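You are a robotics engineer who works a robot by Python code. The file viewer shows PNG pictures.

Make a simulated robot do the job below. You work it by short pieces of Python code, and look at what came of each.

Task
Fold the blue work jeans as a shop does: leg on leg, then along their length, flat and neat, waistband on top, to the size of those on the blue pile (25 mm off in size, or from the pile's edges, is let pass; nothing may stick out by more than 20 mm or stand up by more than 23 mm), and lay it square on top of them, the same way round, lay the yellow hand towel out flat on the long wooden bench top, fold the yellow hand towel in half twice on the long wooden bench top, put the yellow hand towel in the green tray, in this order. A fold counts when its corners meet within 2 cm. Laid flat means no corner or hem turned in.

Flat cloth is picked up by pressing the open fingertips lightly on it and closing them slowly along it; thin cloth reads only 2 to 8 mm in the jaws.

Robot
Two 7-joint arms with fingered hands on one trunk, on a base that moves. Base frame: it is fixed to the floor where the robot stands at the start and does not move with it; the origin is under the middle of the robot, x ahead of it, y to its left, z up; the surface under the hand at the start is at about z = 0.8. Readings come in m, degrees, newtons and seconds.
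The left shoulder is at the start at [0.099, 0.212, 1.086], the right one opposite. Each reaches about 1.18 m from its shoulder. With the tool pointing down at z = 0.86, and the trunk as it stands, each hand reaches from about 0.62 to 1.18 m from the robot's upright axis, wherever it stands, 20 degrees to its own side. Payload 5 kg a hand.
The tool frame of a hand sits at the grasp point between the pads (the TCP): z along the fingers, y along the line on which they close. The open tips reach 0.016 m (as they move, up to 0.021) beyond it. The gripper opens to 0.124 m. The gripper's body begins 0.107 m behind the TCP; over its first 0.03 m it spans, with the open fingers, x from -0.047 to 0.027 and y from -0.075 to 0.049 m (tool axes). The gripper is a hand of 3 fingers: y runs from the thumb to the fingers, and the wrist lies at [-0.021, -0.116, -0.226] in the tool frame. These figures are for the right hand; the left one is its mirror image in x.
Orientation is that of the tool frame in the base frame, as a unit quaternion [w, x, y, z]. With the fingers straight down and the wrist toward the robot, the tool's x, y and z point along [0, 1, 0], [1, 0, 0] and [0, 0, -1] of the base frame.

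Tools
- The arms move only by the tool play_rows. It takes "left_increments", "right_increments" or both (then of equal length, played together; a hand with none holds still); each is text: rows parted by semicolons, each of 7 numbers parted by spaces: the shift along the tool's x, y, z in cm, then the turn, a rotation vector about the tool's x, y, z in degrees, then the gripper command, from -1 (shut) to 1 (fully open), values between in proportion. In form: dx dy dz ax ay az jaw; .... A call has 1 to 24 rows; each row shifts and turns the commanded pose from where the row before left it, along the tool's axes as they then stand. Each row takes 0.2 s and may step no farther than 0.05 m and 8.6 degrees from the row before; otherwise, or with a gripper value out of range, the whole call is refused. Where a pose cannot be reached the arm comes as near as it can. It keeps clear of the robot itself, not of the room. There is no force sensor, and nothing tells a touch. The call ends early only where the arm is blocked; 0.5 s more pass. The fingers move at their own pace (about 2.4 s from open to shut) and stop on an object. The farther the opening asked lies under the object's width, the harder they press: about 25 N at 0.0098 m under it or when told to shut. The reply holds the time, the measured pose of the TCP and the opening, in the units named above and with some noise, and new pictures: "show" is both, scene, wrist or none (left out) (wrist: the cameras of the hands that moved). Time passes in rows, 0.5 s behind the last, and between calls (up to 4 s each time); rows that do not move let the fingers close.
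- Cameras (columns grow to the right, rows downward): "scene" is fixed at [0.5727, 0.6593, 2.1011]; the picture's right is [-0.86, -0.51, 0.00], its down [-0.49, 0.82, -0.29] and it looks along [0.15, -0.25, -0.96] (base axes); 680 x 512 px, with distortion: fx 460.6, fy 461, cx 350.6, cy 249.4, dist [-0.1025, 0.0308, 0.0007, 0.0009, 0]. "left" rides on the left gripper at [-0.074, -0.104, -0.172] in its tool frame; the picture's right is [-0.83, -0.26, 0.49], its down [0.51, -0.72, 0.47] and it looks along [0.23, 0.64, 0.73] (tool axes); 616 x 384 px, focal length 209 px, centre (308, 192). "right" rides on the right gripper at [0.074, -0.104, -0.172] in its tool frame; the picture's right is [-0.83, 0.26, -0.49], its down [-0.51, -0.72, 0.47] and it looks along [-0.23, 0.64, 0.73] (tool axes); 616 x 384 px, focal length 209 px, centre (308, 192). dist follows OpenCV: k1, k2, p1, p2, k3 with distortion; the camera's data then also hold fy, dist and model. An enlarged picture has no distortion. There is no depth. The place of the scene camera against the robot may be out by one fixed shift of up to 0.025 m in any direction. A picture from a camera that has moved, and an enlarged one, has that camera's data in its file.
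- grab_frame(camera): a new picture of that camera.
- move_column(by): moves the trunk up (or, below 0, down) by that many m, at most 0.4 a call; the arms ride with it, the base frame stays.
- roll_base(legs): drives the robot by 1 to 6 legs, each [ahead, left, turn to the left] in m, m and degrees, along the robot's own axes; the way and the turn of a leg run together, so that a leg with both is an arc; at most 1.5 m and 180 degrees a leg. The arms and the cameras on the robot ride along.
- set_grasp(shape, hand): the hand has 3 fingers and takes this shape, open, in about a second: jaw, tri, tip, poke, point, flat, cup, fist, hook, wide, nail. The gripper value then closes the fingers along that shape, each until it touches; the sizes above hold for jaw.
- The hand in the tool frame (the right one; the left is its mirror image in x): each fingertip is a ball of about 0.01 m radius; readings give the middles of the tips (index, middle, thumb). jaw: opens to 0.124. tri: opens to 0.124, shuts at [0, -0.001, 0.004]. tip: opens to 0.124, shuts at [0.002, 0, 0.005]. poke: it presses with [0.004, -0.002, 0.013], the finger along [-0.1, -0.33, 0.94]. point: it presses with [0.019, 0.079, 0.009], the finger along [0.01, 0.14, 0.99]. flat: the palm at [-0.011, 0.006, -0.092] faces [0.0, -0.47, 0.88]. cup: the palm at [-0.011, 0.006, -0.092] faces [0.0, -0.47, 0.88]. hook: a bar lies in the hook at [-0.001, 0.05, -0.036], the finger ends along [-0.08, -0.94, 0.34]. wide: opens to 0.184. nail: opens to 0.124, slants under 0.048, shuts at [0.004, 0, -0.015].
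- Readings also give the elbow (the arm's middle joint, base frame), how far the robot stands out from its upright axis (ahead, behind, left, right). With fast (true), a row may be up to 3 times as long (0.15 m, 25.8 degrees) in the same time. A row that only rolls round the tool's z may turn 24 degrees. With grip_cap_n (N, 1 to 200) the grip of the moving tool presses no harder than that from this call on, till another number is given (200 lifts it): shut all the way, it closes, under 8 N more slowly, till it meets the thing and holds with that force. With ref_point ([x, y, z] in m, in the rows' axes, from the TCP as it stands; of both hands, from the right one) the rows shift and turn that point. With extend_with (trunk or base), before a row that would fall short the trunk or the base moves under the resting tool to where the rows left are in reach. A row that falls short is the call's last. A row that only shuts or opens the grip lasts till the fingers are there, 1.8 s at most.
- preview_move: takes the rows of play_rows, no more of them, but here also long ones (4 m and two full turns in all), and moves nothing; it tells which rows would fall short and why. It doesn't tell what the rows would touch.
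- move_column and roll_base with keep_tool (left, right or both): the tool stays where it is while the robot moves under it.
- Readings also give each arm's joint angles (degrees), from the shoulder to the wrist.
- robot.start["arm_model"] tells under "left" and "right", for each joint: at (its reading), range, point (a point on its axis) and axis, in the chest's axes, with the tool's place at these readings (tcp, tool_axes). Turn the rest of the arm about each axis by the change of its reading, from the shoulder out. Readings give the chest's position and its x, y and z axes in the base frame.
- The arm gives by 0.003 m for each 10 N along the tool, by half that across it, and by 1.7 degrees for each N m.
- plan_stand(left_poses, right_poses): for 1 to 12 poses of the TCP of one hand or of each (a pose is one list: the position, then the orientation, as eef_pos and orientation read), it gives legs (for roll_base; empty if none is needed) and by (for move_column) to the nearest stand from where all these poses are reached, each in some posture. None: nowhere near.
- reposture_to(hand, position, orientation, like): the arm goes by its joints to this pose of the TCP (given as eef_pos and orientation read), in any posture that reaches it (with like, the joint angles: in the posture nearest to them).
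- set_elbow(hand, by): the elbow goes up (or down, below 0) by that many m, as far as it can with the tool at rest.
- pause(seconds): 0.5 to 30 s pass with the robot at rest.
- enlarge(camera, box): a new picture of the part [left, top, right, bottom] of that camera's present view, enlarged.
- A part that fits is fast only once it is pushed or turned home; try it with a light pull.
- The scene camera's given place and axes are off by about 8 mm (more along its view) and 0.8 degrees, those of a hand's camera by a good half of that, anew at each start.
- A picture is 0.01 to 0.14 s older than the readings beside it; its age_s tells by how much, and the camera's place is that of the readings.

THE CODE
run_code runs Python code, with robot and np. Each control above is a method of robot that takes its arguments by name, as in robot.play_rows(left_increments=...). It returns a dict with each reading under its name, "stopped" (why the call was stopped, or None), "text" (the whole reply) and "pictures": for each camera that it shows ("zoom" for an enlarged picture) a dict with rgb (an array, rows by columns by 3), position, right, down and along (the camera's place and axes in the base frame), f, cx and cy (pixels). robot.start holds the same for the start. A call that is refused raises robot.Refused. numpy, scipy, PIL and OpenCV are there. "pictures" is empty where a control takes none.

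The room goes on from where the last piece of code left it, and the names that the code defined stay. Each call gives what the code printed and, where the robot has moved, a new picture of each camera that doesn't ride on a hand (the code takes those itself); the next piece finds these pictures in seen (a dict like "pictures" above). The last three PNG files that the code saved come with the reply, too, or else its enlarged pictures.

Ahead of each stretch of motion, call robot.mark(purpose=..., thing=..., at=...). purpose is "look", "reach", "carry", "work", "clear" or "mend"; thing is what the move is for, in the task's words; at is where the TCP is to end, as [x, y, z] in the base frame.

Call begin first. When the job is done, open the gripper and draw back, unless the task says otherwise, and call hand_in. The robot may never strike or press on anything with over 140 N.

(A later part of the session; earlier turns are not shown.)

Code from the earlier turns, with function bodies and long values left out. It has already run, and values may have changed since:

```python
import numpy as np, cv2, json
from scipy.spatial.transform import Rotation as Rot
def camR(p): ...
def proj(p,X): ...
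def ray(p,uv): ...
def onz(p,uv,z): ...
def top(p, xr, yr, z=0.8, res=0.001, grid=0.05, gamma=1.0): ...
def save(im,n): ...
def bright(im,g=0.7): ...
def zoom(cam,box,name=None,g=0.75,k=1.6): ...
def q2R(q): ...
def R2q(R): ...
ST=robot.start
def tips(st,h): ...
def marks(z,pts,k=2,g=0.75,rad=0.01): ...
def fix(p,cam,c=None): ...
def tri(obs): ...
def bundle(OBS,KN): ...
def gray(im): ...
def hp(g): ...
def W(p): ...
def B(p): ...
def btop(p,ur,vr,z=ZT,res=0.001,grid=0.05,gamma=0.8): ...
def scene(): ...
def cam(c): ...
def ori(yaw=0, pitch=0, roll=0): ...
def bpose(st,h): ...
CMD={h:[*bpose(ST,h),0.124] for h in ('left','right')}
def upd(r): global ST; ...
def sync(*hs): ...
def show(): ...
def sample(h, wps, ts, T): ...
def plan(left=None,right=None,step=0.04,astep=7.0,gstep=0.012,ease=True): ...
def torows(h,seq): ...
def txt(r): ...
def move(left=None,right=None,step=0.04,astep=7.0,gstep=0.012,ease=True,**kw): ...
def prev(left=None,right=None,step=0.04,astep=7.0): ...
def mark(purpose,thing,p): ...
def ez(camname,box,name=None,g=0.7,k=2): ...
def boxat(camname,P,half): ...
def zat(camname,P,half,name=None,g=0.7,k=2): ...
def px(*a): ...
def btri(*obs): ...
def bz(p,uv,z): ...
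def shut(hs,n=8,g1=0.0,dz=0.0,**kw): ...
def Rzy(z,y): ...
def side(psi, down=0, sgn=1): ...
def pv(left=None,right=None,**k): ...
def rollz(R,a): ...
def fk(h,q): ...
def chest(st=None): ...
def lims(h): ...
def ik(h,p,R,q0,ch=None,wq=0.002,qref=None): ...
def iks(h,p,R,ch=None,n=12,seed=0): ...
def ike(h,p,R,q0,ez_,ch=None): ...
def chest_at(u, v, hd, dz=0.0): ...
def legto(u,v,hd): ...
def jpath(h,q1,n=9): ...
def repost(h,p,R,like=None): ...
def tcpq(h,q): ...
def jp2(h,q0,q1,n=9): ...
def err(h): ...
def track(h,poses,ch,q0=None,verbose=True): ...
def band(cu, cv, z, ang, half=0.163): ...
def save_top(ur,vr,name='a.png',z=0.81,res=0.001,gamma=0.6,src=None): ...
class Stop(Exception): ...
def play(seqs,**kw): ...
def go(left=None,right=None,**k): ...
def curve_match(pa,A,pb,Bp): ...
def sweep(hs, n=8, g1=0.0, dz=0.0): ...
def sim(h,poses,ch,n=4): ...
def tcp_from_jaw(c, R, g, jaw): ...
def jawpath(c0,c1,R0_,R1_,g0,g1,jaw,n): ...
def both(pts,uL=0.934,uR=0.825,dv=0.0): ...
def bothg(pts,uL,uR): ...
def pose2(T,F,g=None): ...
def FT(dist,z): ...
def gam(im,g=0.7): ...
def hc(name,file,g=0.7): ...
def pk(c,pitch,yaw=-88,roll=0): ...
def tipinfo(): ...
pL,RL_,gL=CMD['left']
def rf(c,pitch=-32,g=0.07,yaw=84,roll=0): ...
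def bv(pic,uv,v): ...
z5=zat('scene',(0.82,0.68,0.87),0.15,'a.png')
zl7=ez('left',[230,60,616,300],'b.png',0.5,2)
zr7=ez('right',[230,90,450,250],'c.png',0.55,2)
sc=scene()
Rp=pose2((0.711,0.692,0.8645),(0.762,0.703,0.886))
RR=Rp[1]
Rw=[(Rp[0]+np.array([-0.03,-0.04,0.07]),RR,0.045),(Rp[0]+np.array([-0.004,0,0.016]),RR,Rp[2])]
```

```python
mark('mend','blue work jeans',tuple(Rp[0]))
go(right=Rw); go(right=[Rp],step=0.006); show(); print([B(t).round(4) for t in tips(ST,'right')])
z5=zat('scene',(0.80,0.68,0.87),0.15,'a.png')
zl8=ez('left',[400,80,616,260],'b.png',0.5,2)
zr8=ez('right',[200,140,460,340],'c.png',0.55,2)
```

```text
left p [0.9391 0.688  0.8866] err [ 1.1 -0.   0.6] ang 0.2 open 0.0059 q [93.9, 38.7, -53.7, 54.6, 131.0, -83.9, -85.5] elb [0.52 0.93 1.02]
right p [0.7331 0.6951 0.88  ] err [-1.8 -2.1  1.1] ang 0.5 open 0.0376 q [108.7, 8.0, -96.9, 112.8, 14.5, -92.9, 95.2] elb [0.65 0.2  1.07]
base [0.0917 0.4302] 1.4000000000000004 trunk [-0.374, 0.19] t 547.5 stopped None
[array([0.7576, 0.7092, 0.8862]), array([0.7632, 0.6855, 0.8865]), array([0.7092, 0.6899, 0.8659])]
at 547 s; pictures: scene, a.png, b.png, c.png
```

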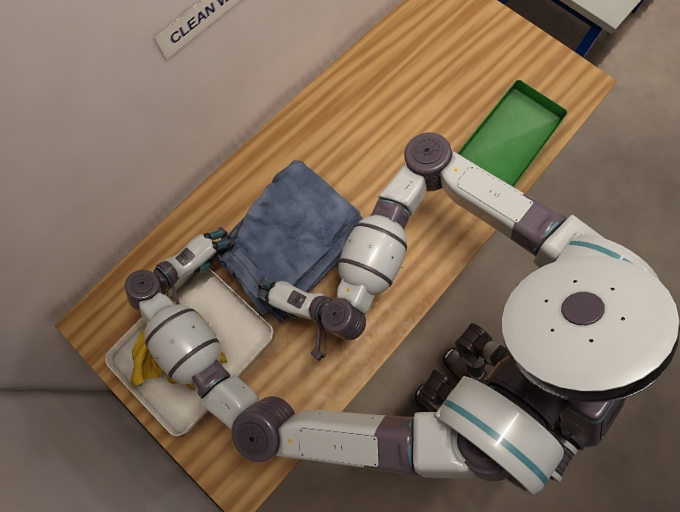

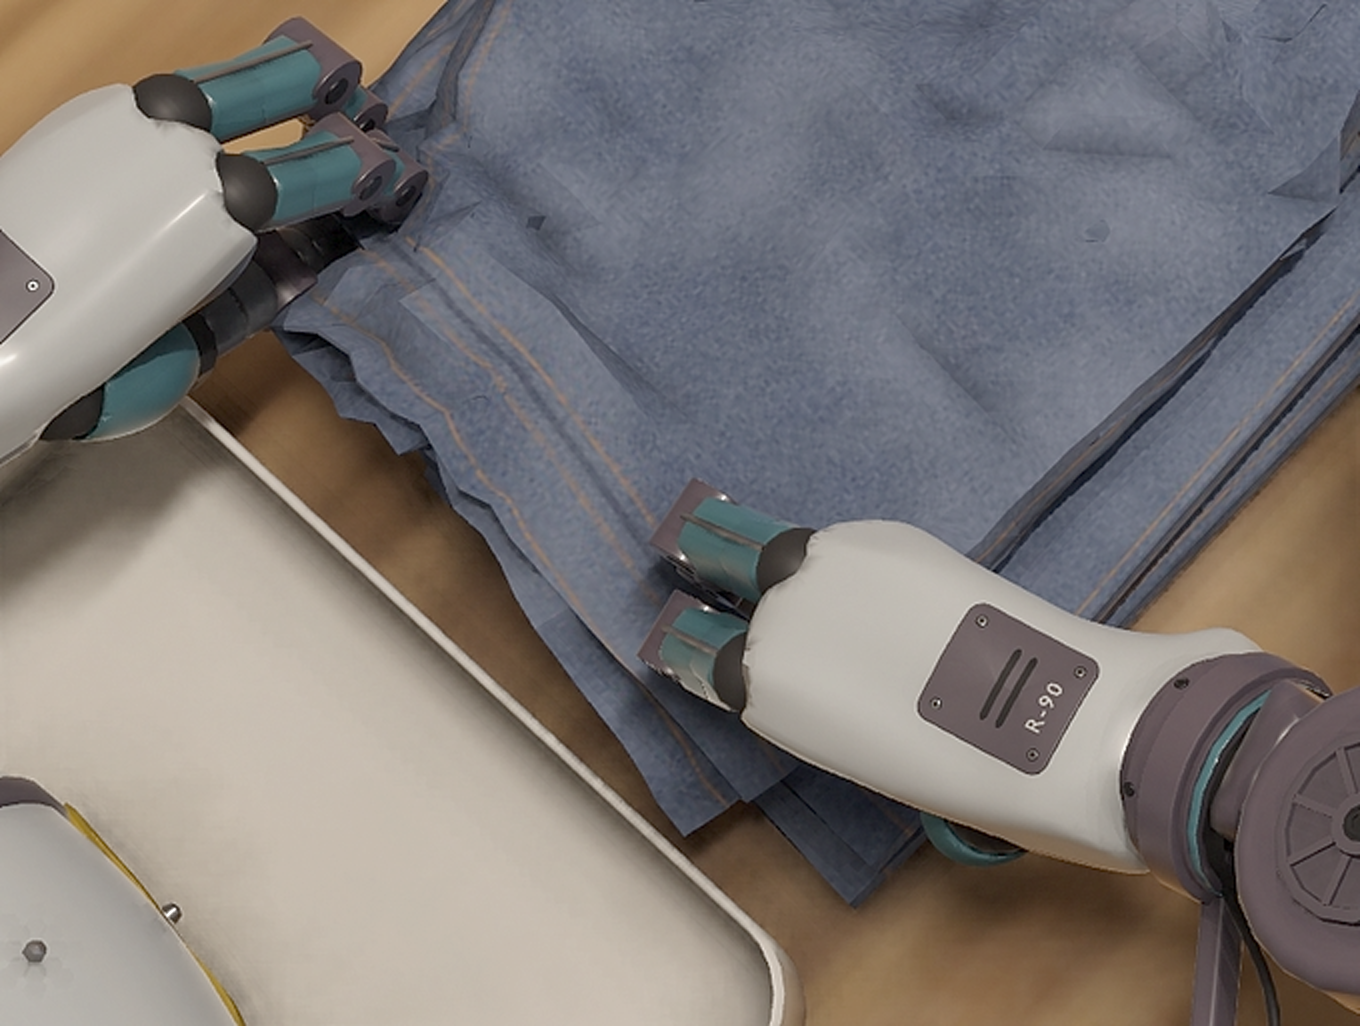

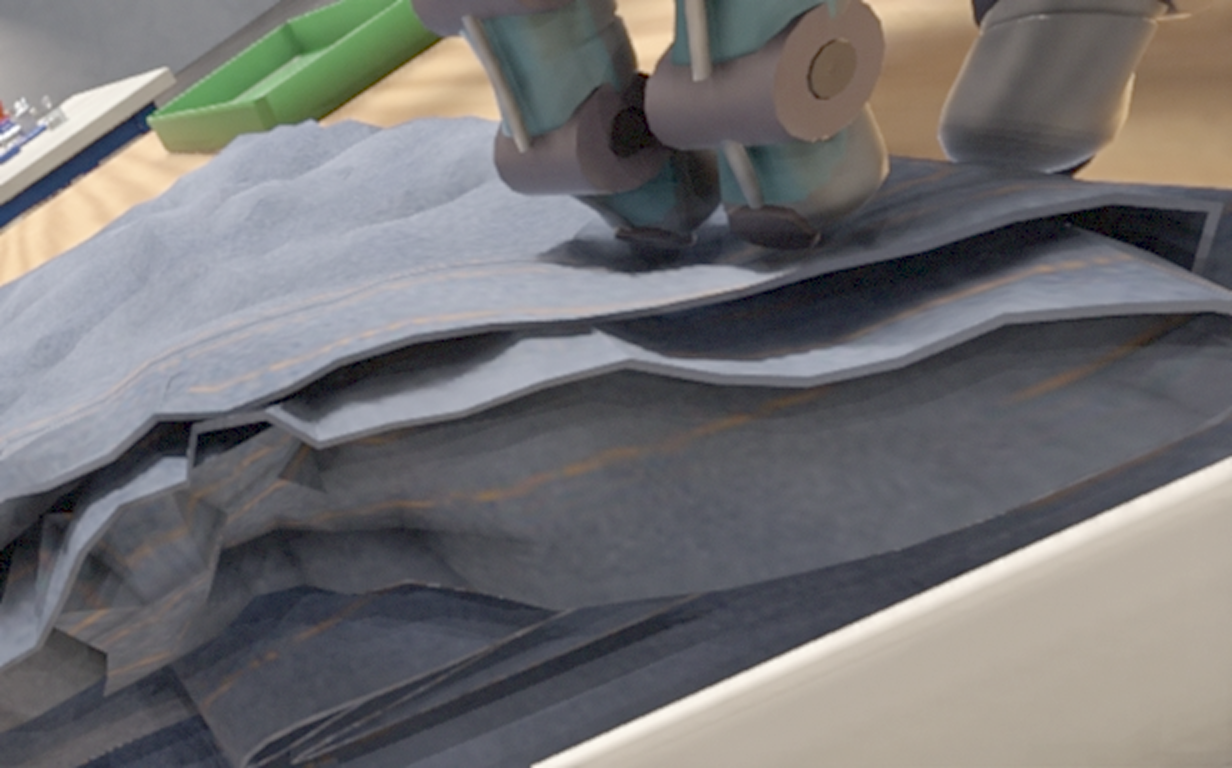

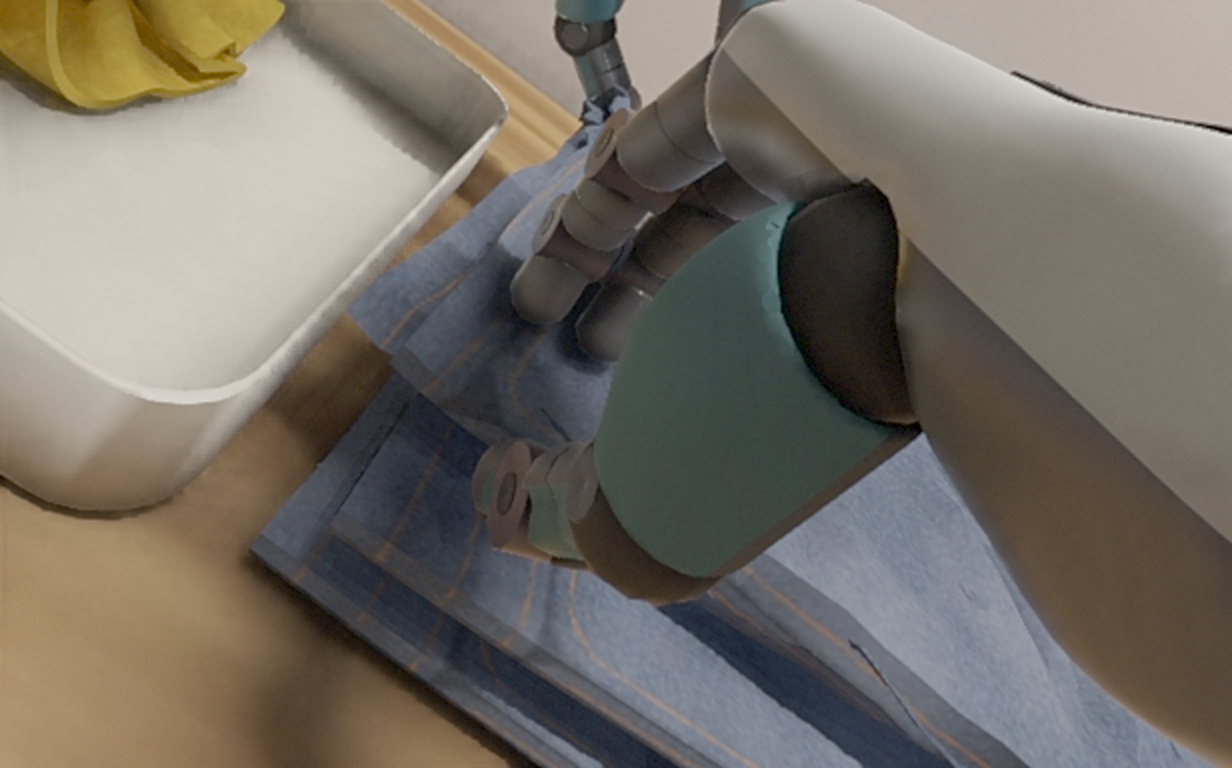

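```python
F=(0.765,0.705,0.878)
go(right=[pose2((0.713,0.694,0.8605),F)],step=0.004); print(err('right').round(4),[B(t).round(4) for t in tips(ST,'right')])
go(right=[pose2((0.737,0.699,0.8605),F)],step=0.005,astep=3,gstep=0.005); print(err('right').round(4),[B(t).round(4) for t in tips(ST,'right')])
sweep({'right':+1},n=4,g1=0.0); show()
p,R,g=CMD['right']
go(right=[(p+np.array([-0.006,-0.003,0.02]),R,0.0)],step=0.007); show()
z5=zat('scene',(0.80,0.68,0.87),0.15,'a.png')
zl8=ez('left',[400,80,616,260],'b.png',0.5,2)
zr8=ez('right',[200,140,460,340],'c.png',0.55,2)
```

```text
[-0.0021 -0.0018  0.0049] [array([0.7604, 0.7115, 0.8822]), array([0.7659, 0.6878, 0.8825]), array([0.7118, 0.6911, 0.866 ])]
[-0.0002 -0.0001 -0.0008] [array([0.76  , 0.7124, 0.8772]), array([0.764 , 0.6882, 0.8765]), array([0.7424, 0.7022, 0.8682])]
left p [0.9373 0.6866 0.8853] err [-0.7 -1.4 -0.7] ang 0.2 open 0.0059 q [93.9, 38.7, -53.7, 54.6, 131.0, -83.9, -85.6] elb [0.52 0.93 1.02]
right p [0.7547 0.7001 0.8755] err [ 0.4 -2.6 -0.9] ang 0.3 open 0.0061 q [108.4, 7.0, -101.7, 111.2, 2.8, -93.4, 98.8] elb [0.64 0.21 1.06]
base [0.0917 0.4302] 1.4000000000000004 trunk [-0.374, 0.19] t 551.6 stopped None
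left p [0.9375 0.6867 0.8851] err [-0.5 -1.3 -0.9] ang 0.2 open 0.0059 q [93.9, 38.7, -53.6, 54.7, 131.0, -83.9, -85.5] elb [0.52 0.93 1.02]
right p [0.7477 0.6979 0.8956] err [-0.6 -1.8 -0.8] ang 0.3 open 0.0061 q [109.4, 7.3, -100.5, 113.2, 4.1, -94.9, 98.0] elb [0.65 0.21 1.08]
base [0.0917 0.4302] 1.4000000000000004 trunk [-0.374, 0.19] t 553.1 stopped None
at 553 s; pictures: scene, a.png, b.png, c.png
```

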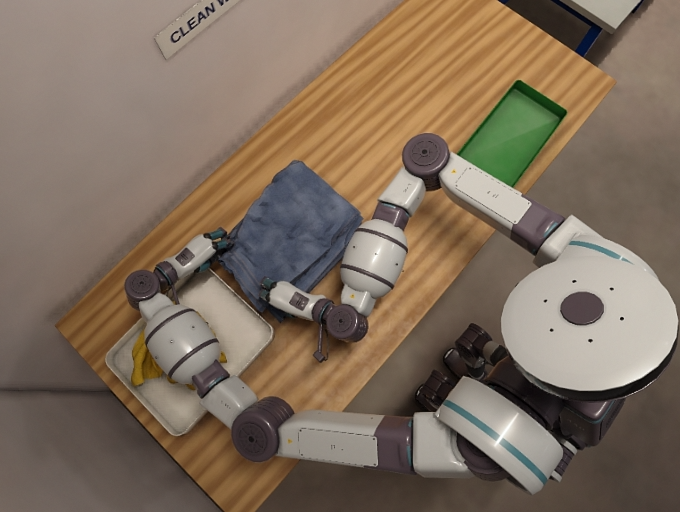

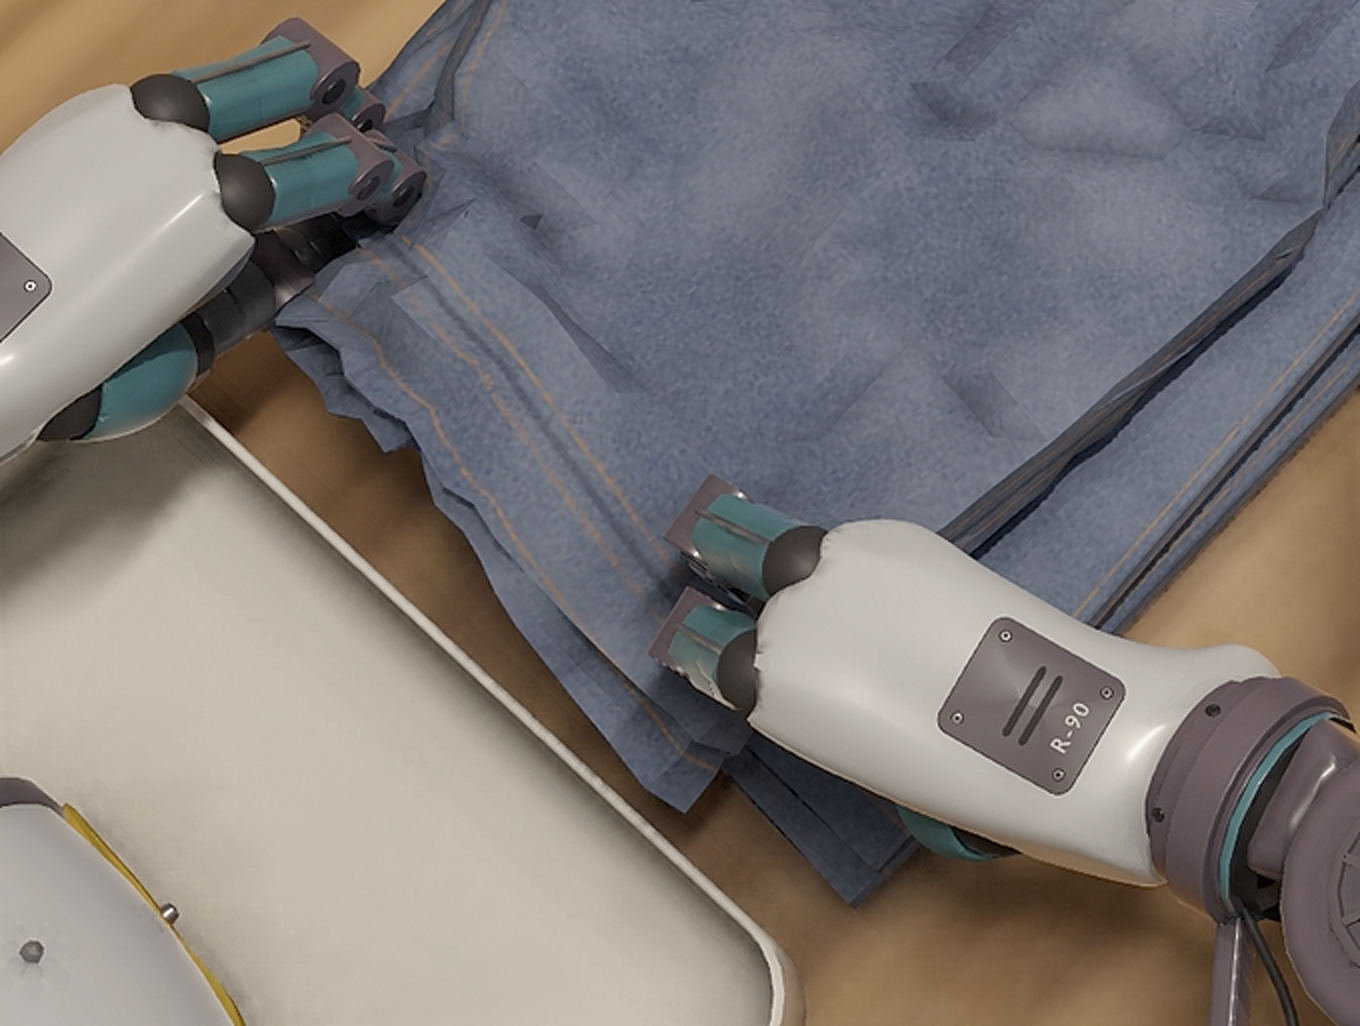

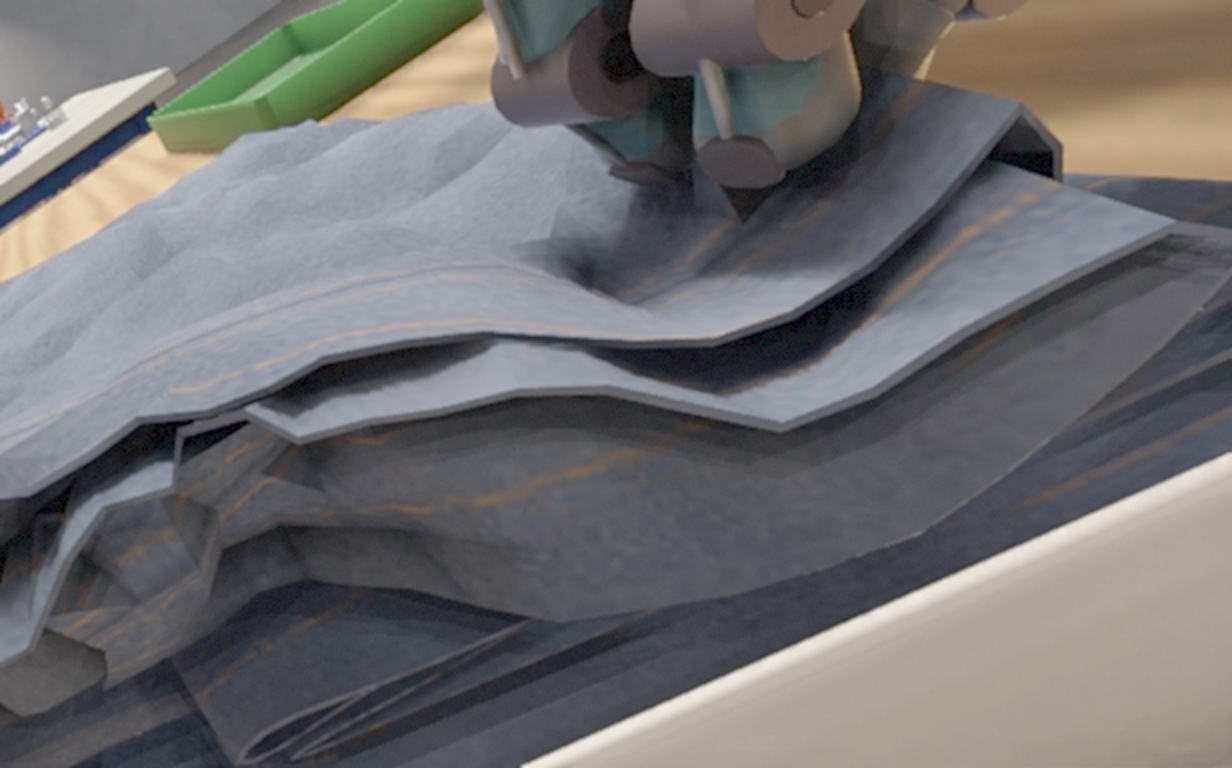

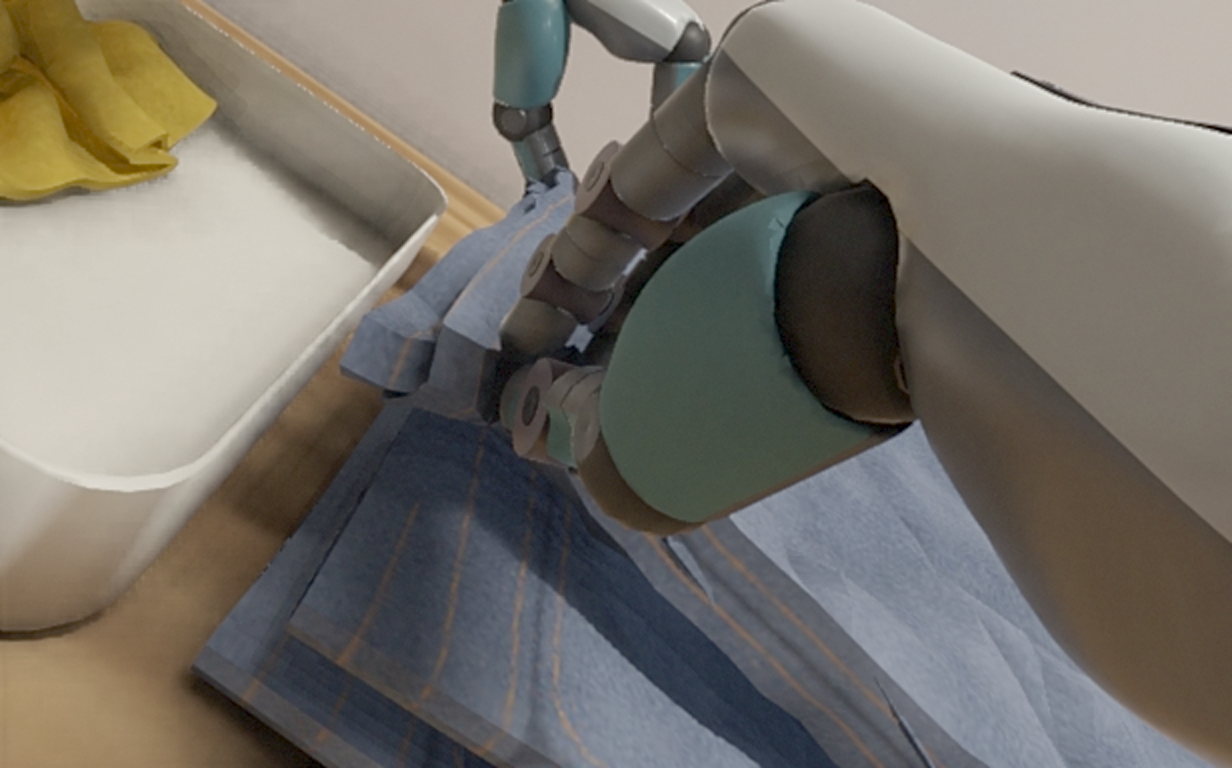

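```python
p,R,g=CMD['right']
R2=Rot.from_euler('z',4,degrees=True).as_matrix()@R
go(right=[((0.720,0.673,0.892),R2,0.0)],step=0.007); show()
z5=zat('scene',(0.82,0.56,0.87),0.27,'a.png')
zl8=ez('left',[230,60,616,300],'b.png',0.5,2)
sc=scene(); save(btop(sc,(0.62,1.05),(0.28,0.82),z=0.885,res=0.0005,gamma=0.6),'c.png')
```

```text
left p [0.9375 0.6866 0.8853] err [-0.5 -1.4 -0.7] ang 0.2 open 0.0059 q [94.0, 38.8, -53.6, 54.8, 131.0, -83.9, -85.4] elb [0.52 0.93 1.02]
right p [0.7184 0.6718 0.8923] err [-1.6 -1.2  0.3] ang 0.3 open 0.006 q [109.9, 11.5, -102.5, 120.0, 2.2, -93.5, 98.7] elb [0.65 0.17 1.08]
base [0.0917 0.4302] 1.4000000000000004 trunk [-0.374, 0.19] t 554.9 stopped None
at 555 s; pictures: scene, a.png, b.png, c.png
```

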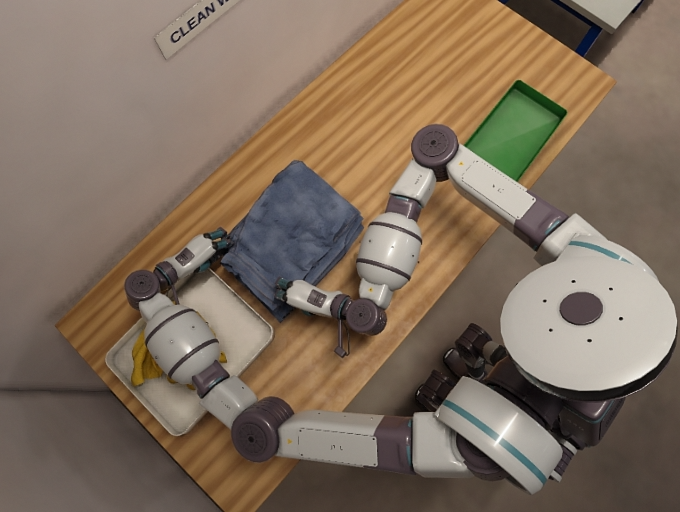

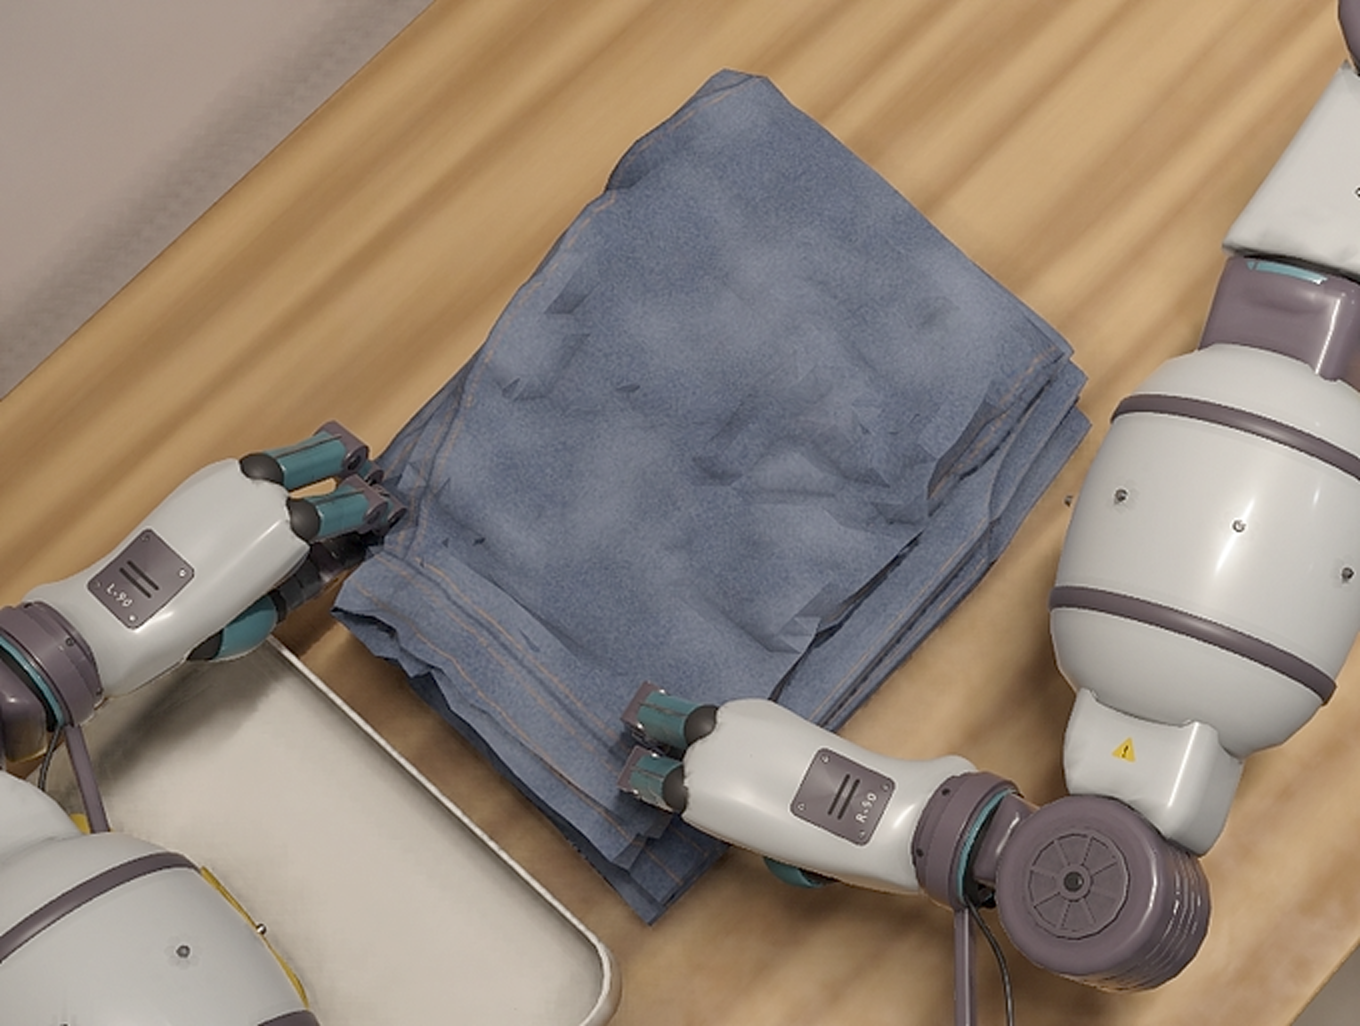

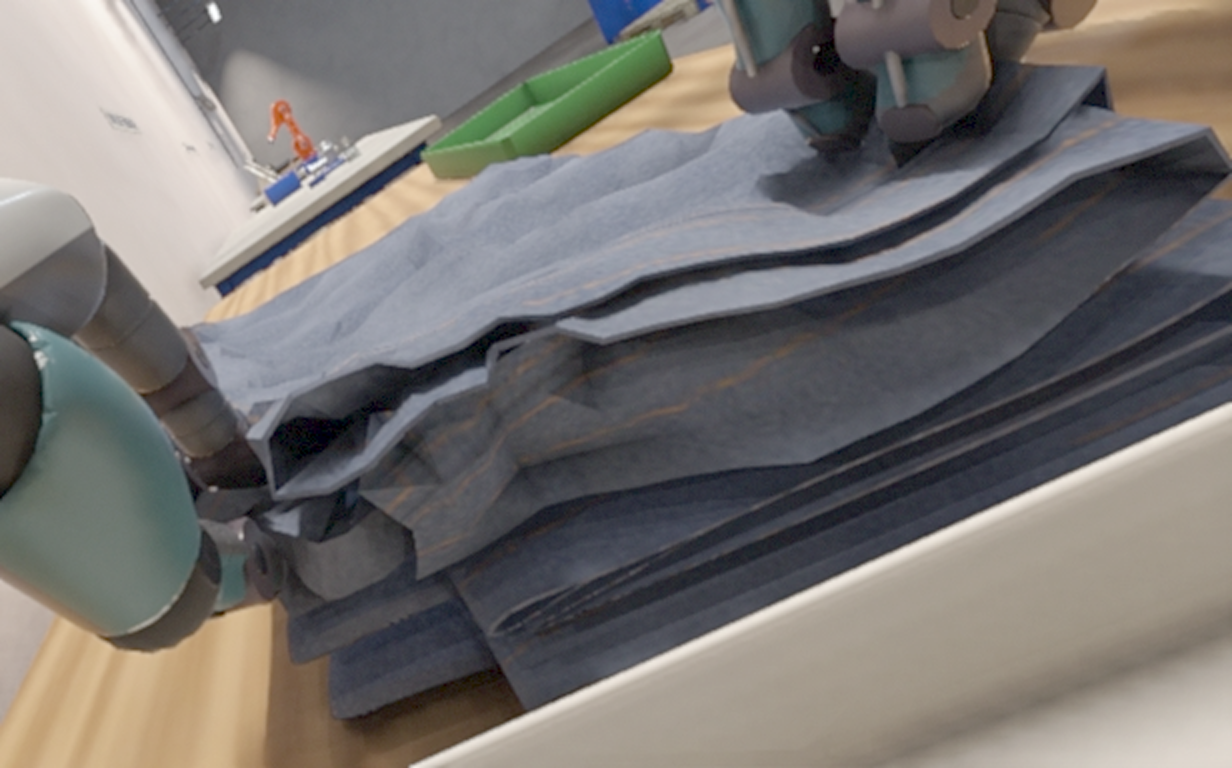

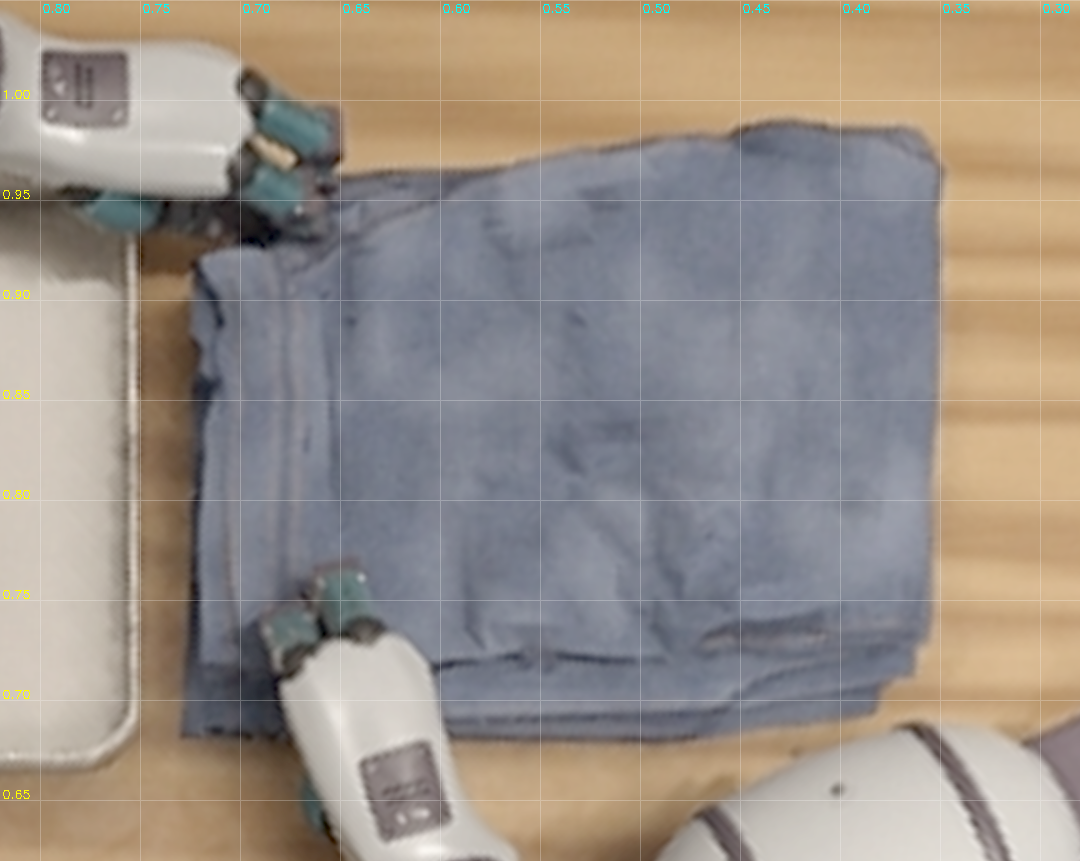

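```python
go(right=[((0.706,0.677,0.888),R2,0.0)],step=0.005); show()
z5=zat('scene',(0.82,0.56,0.87),0.27,'a.png')
zl8=ez('left',[230,60,616,300],'b.png',0.5,2)
sc=scene(); save(btop(sc,(0.62,1.05),(0.28,0.82),z=0.885,res=0.0005,gamma=0.6),'c.png')
```

```text
left p [0.9376 0.6889 0.8861] err [-0.4  0.9  0.1] ang 0.2 open 0.0059 q [94.0, 38.8, -53.6, 54.7, 131.0, -83.9, -85.5] elb [0.52 0.93 1.02]
right p [0.706  0.6767 0.8878] err [ 0.  -0.3 -0.2] ang 0.3 open 0.006 q [109.5, 10.4, -103.1, 120.5, 1.8, -95.2, 99.4] elb [0.65 0.18 1.07]
base [0.0917 0.4302] 1.4000000000000004 trunk [-0.374, 0.19] t 556.4 stopped None
at 557 s; pictures: scene, a.png, b.png, c.png
```

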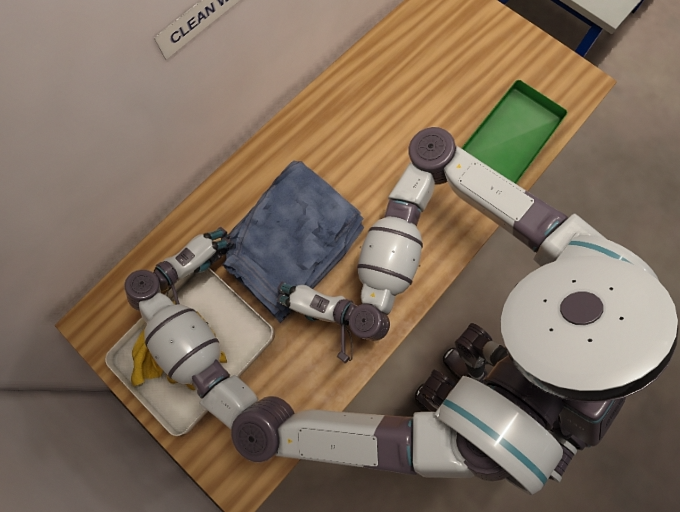

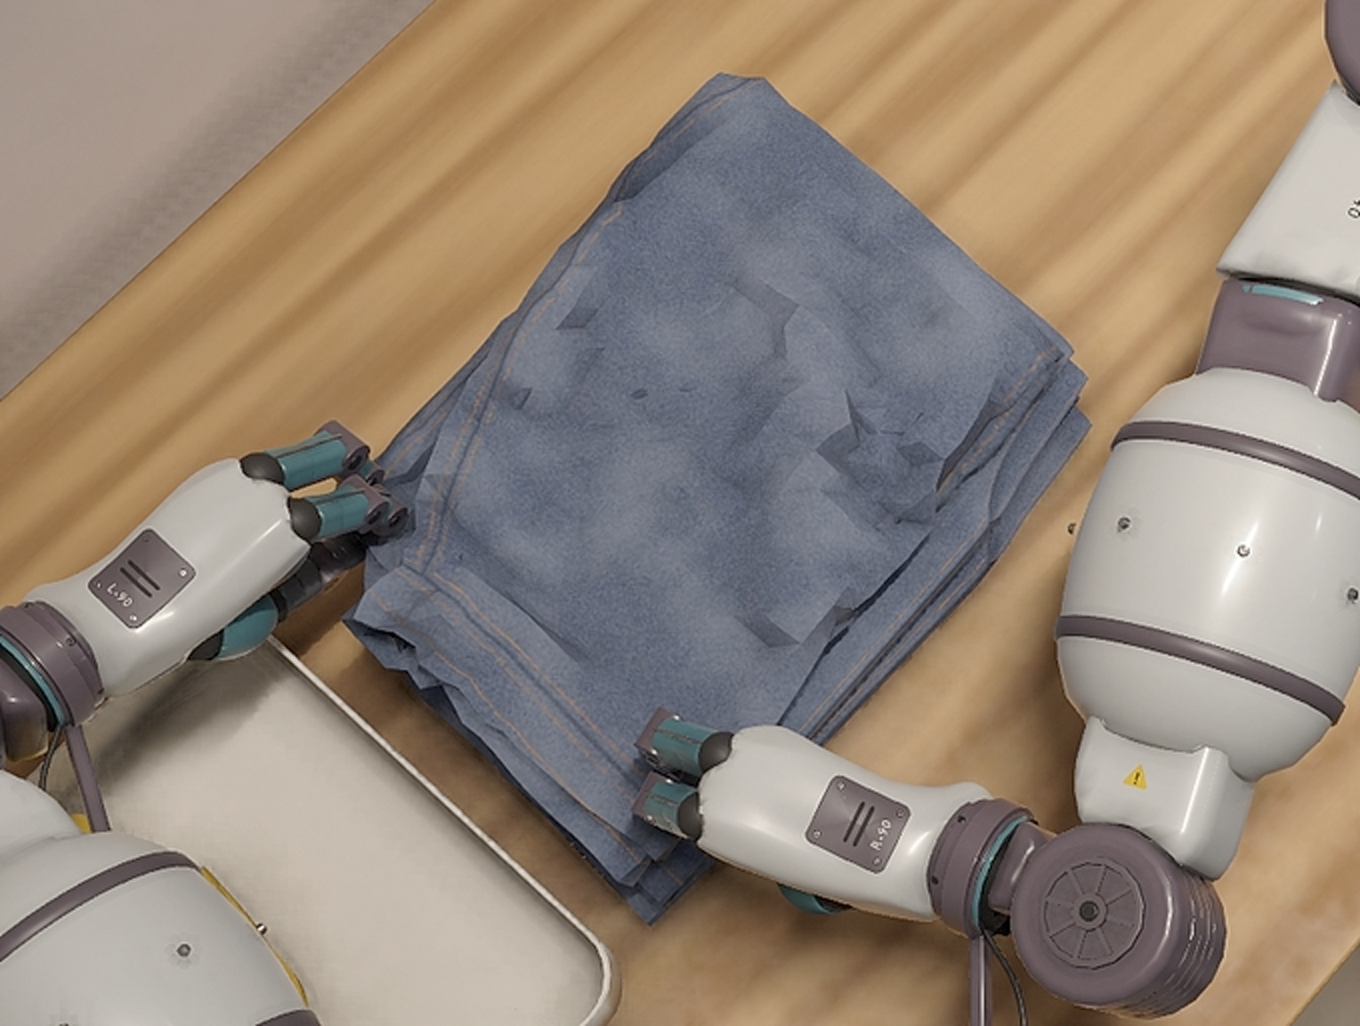

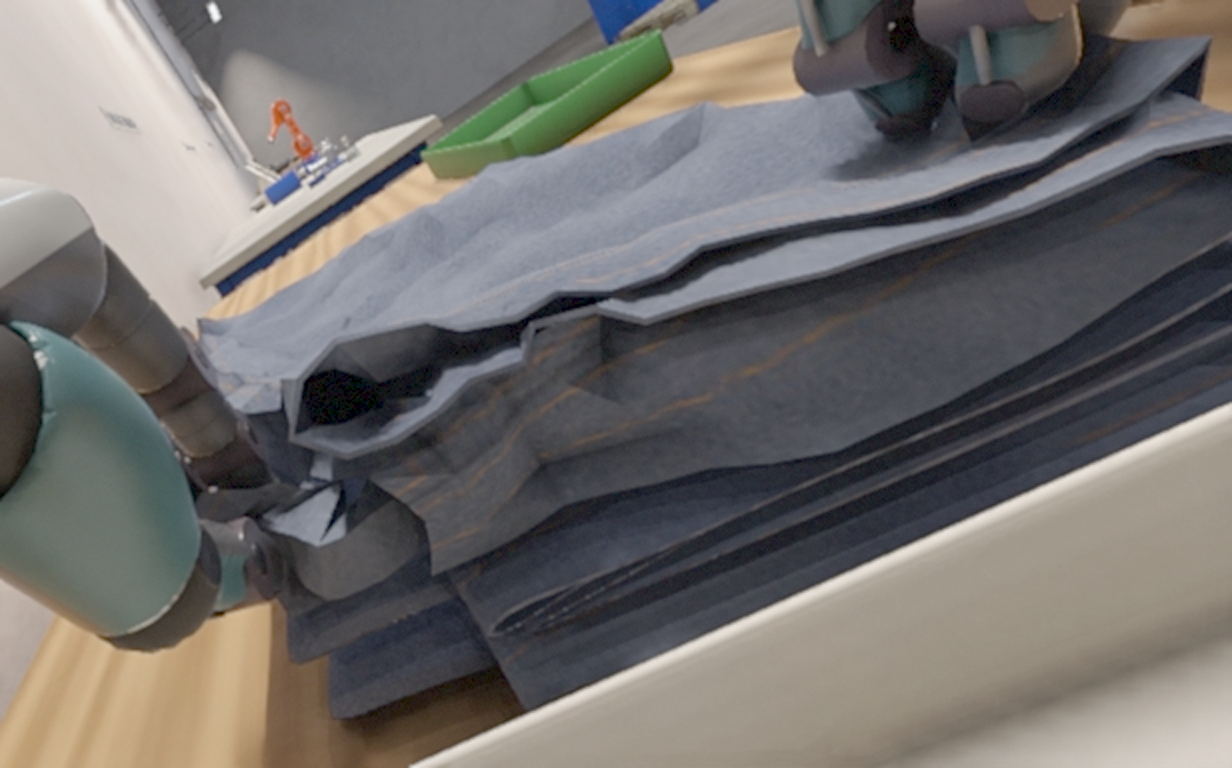

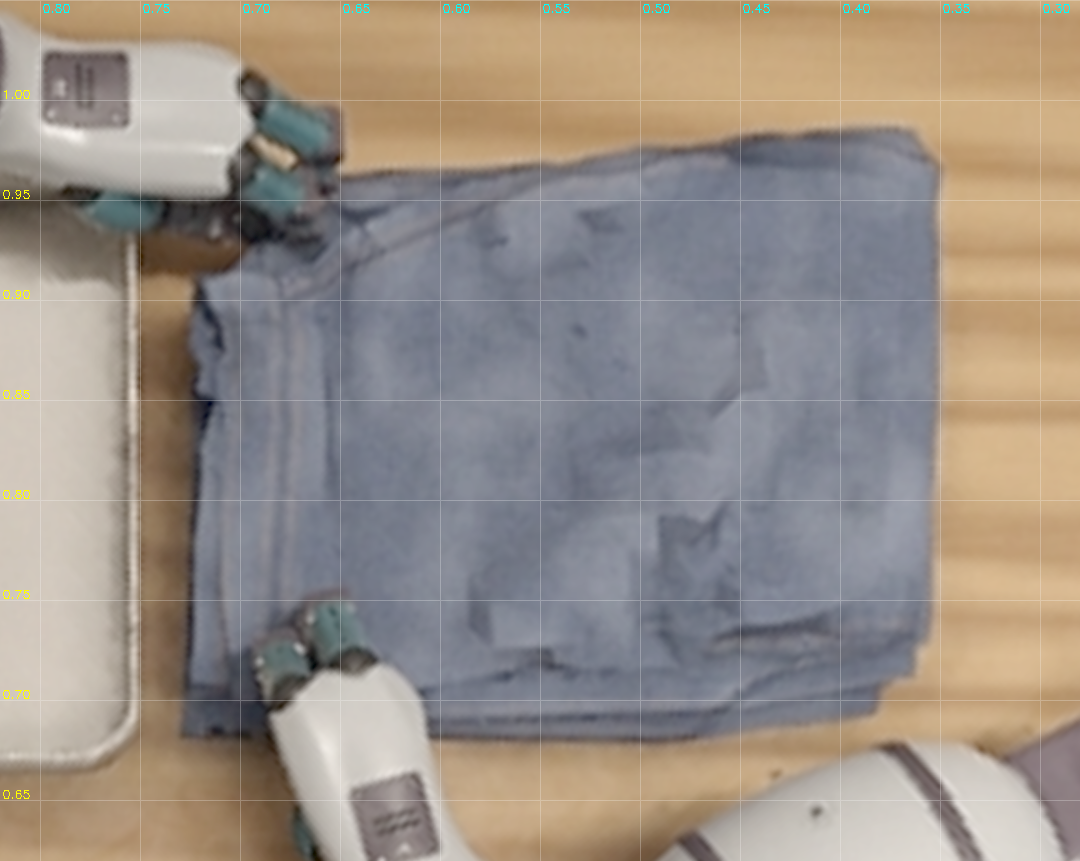

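```python
go(right=[((0.707,0.677,0.879),R2,0.0)],left=[((0.938,0.688,0.881),RL_,0.0)],step=0.005); show()
mark('clear','blue work jeans',(0.66,0.66,0.94))
go(right=[((0.707,0.677,0.883),R2,0.018),((0.685,0.672,0.888),R2,0.022),((0.655,0.66,0.93),R2,0.022)],
   left=[((0.938,0.690,0.882),RL_,0.022),((0.938,0.722,0.886),RL_,0.026),((0.925,0.765,0.935),RL_,0.022)],step=0.012,gstep=0.006)
show()
z5=zat('scene',(0.82,0.60,0.87),0.22,'a.png')
zl8=ez('left',[260,110,560,310],'b.png',0.5,2)
zr8=ez('right',[240,100,520,320],'c.png',0.55,2)
```

```text
left p [0.9393 0.6884 0.8818] err [1.3 0.4 0.8] ang 0.2 open 0.0059 q [93.8, 38.6, -53.5, 54.3, 130.9, -84.0, -85.9] elb [0.51 0.93 1.02]
right p [0.7086 0.6749 0.8789] err [ 1.6 -2.1 -0.1] ang 0.2 open 0.006 q [108.8, 10.5, -103.6, 119.9, 1.0, -94.7, 99.4] elb [0.64 0.18 1.07]
base [0.0917 0.4302] 1.4000000000000004 trunk [-0.374, 0.19] t 557.7 stopped None
left p [0.9246 0.7656 0.9354] err [-0.4  0.6  0.4] ang 0.2 open 0.0229 q [96.5, 43.1, -51.8, 52.8, 132.2, -90.7, -85.1] elb [0.5  0.96 1.04]
right p [0.6539 0.6586 0.9289] err [-1.1 -1.4 -1.1] ang 0.3 open 0.0205 q [110.1, 10.1, -100.5, 128.6, 3.8, -103.5, 97.9] elb [0.65 0.18 1.08]
base [0.0917 0.4302] 1.4000000000000004 trunk [-0.374, 0.19] t 561.1 stopped None
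at 561 s; pictures: scene, a.png, b.png, c.png
```

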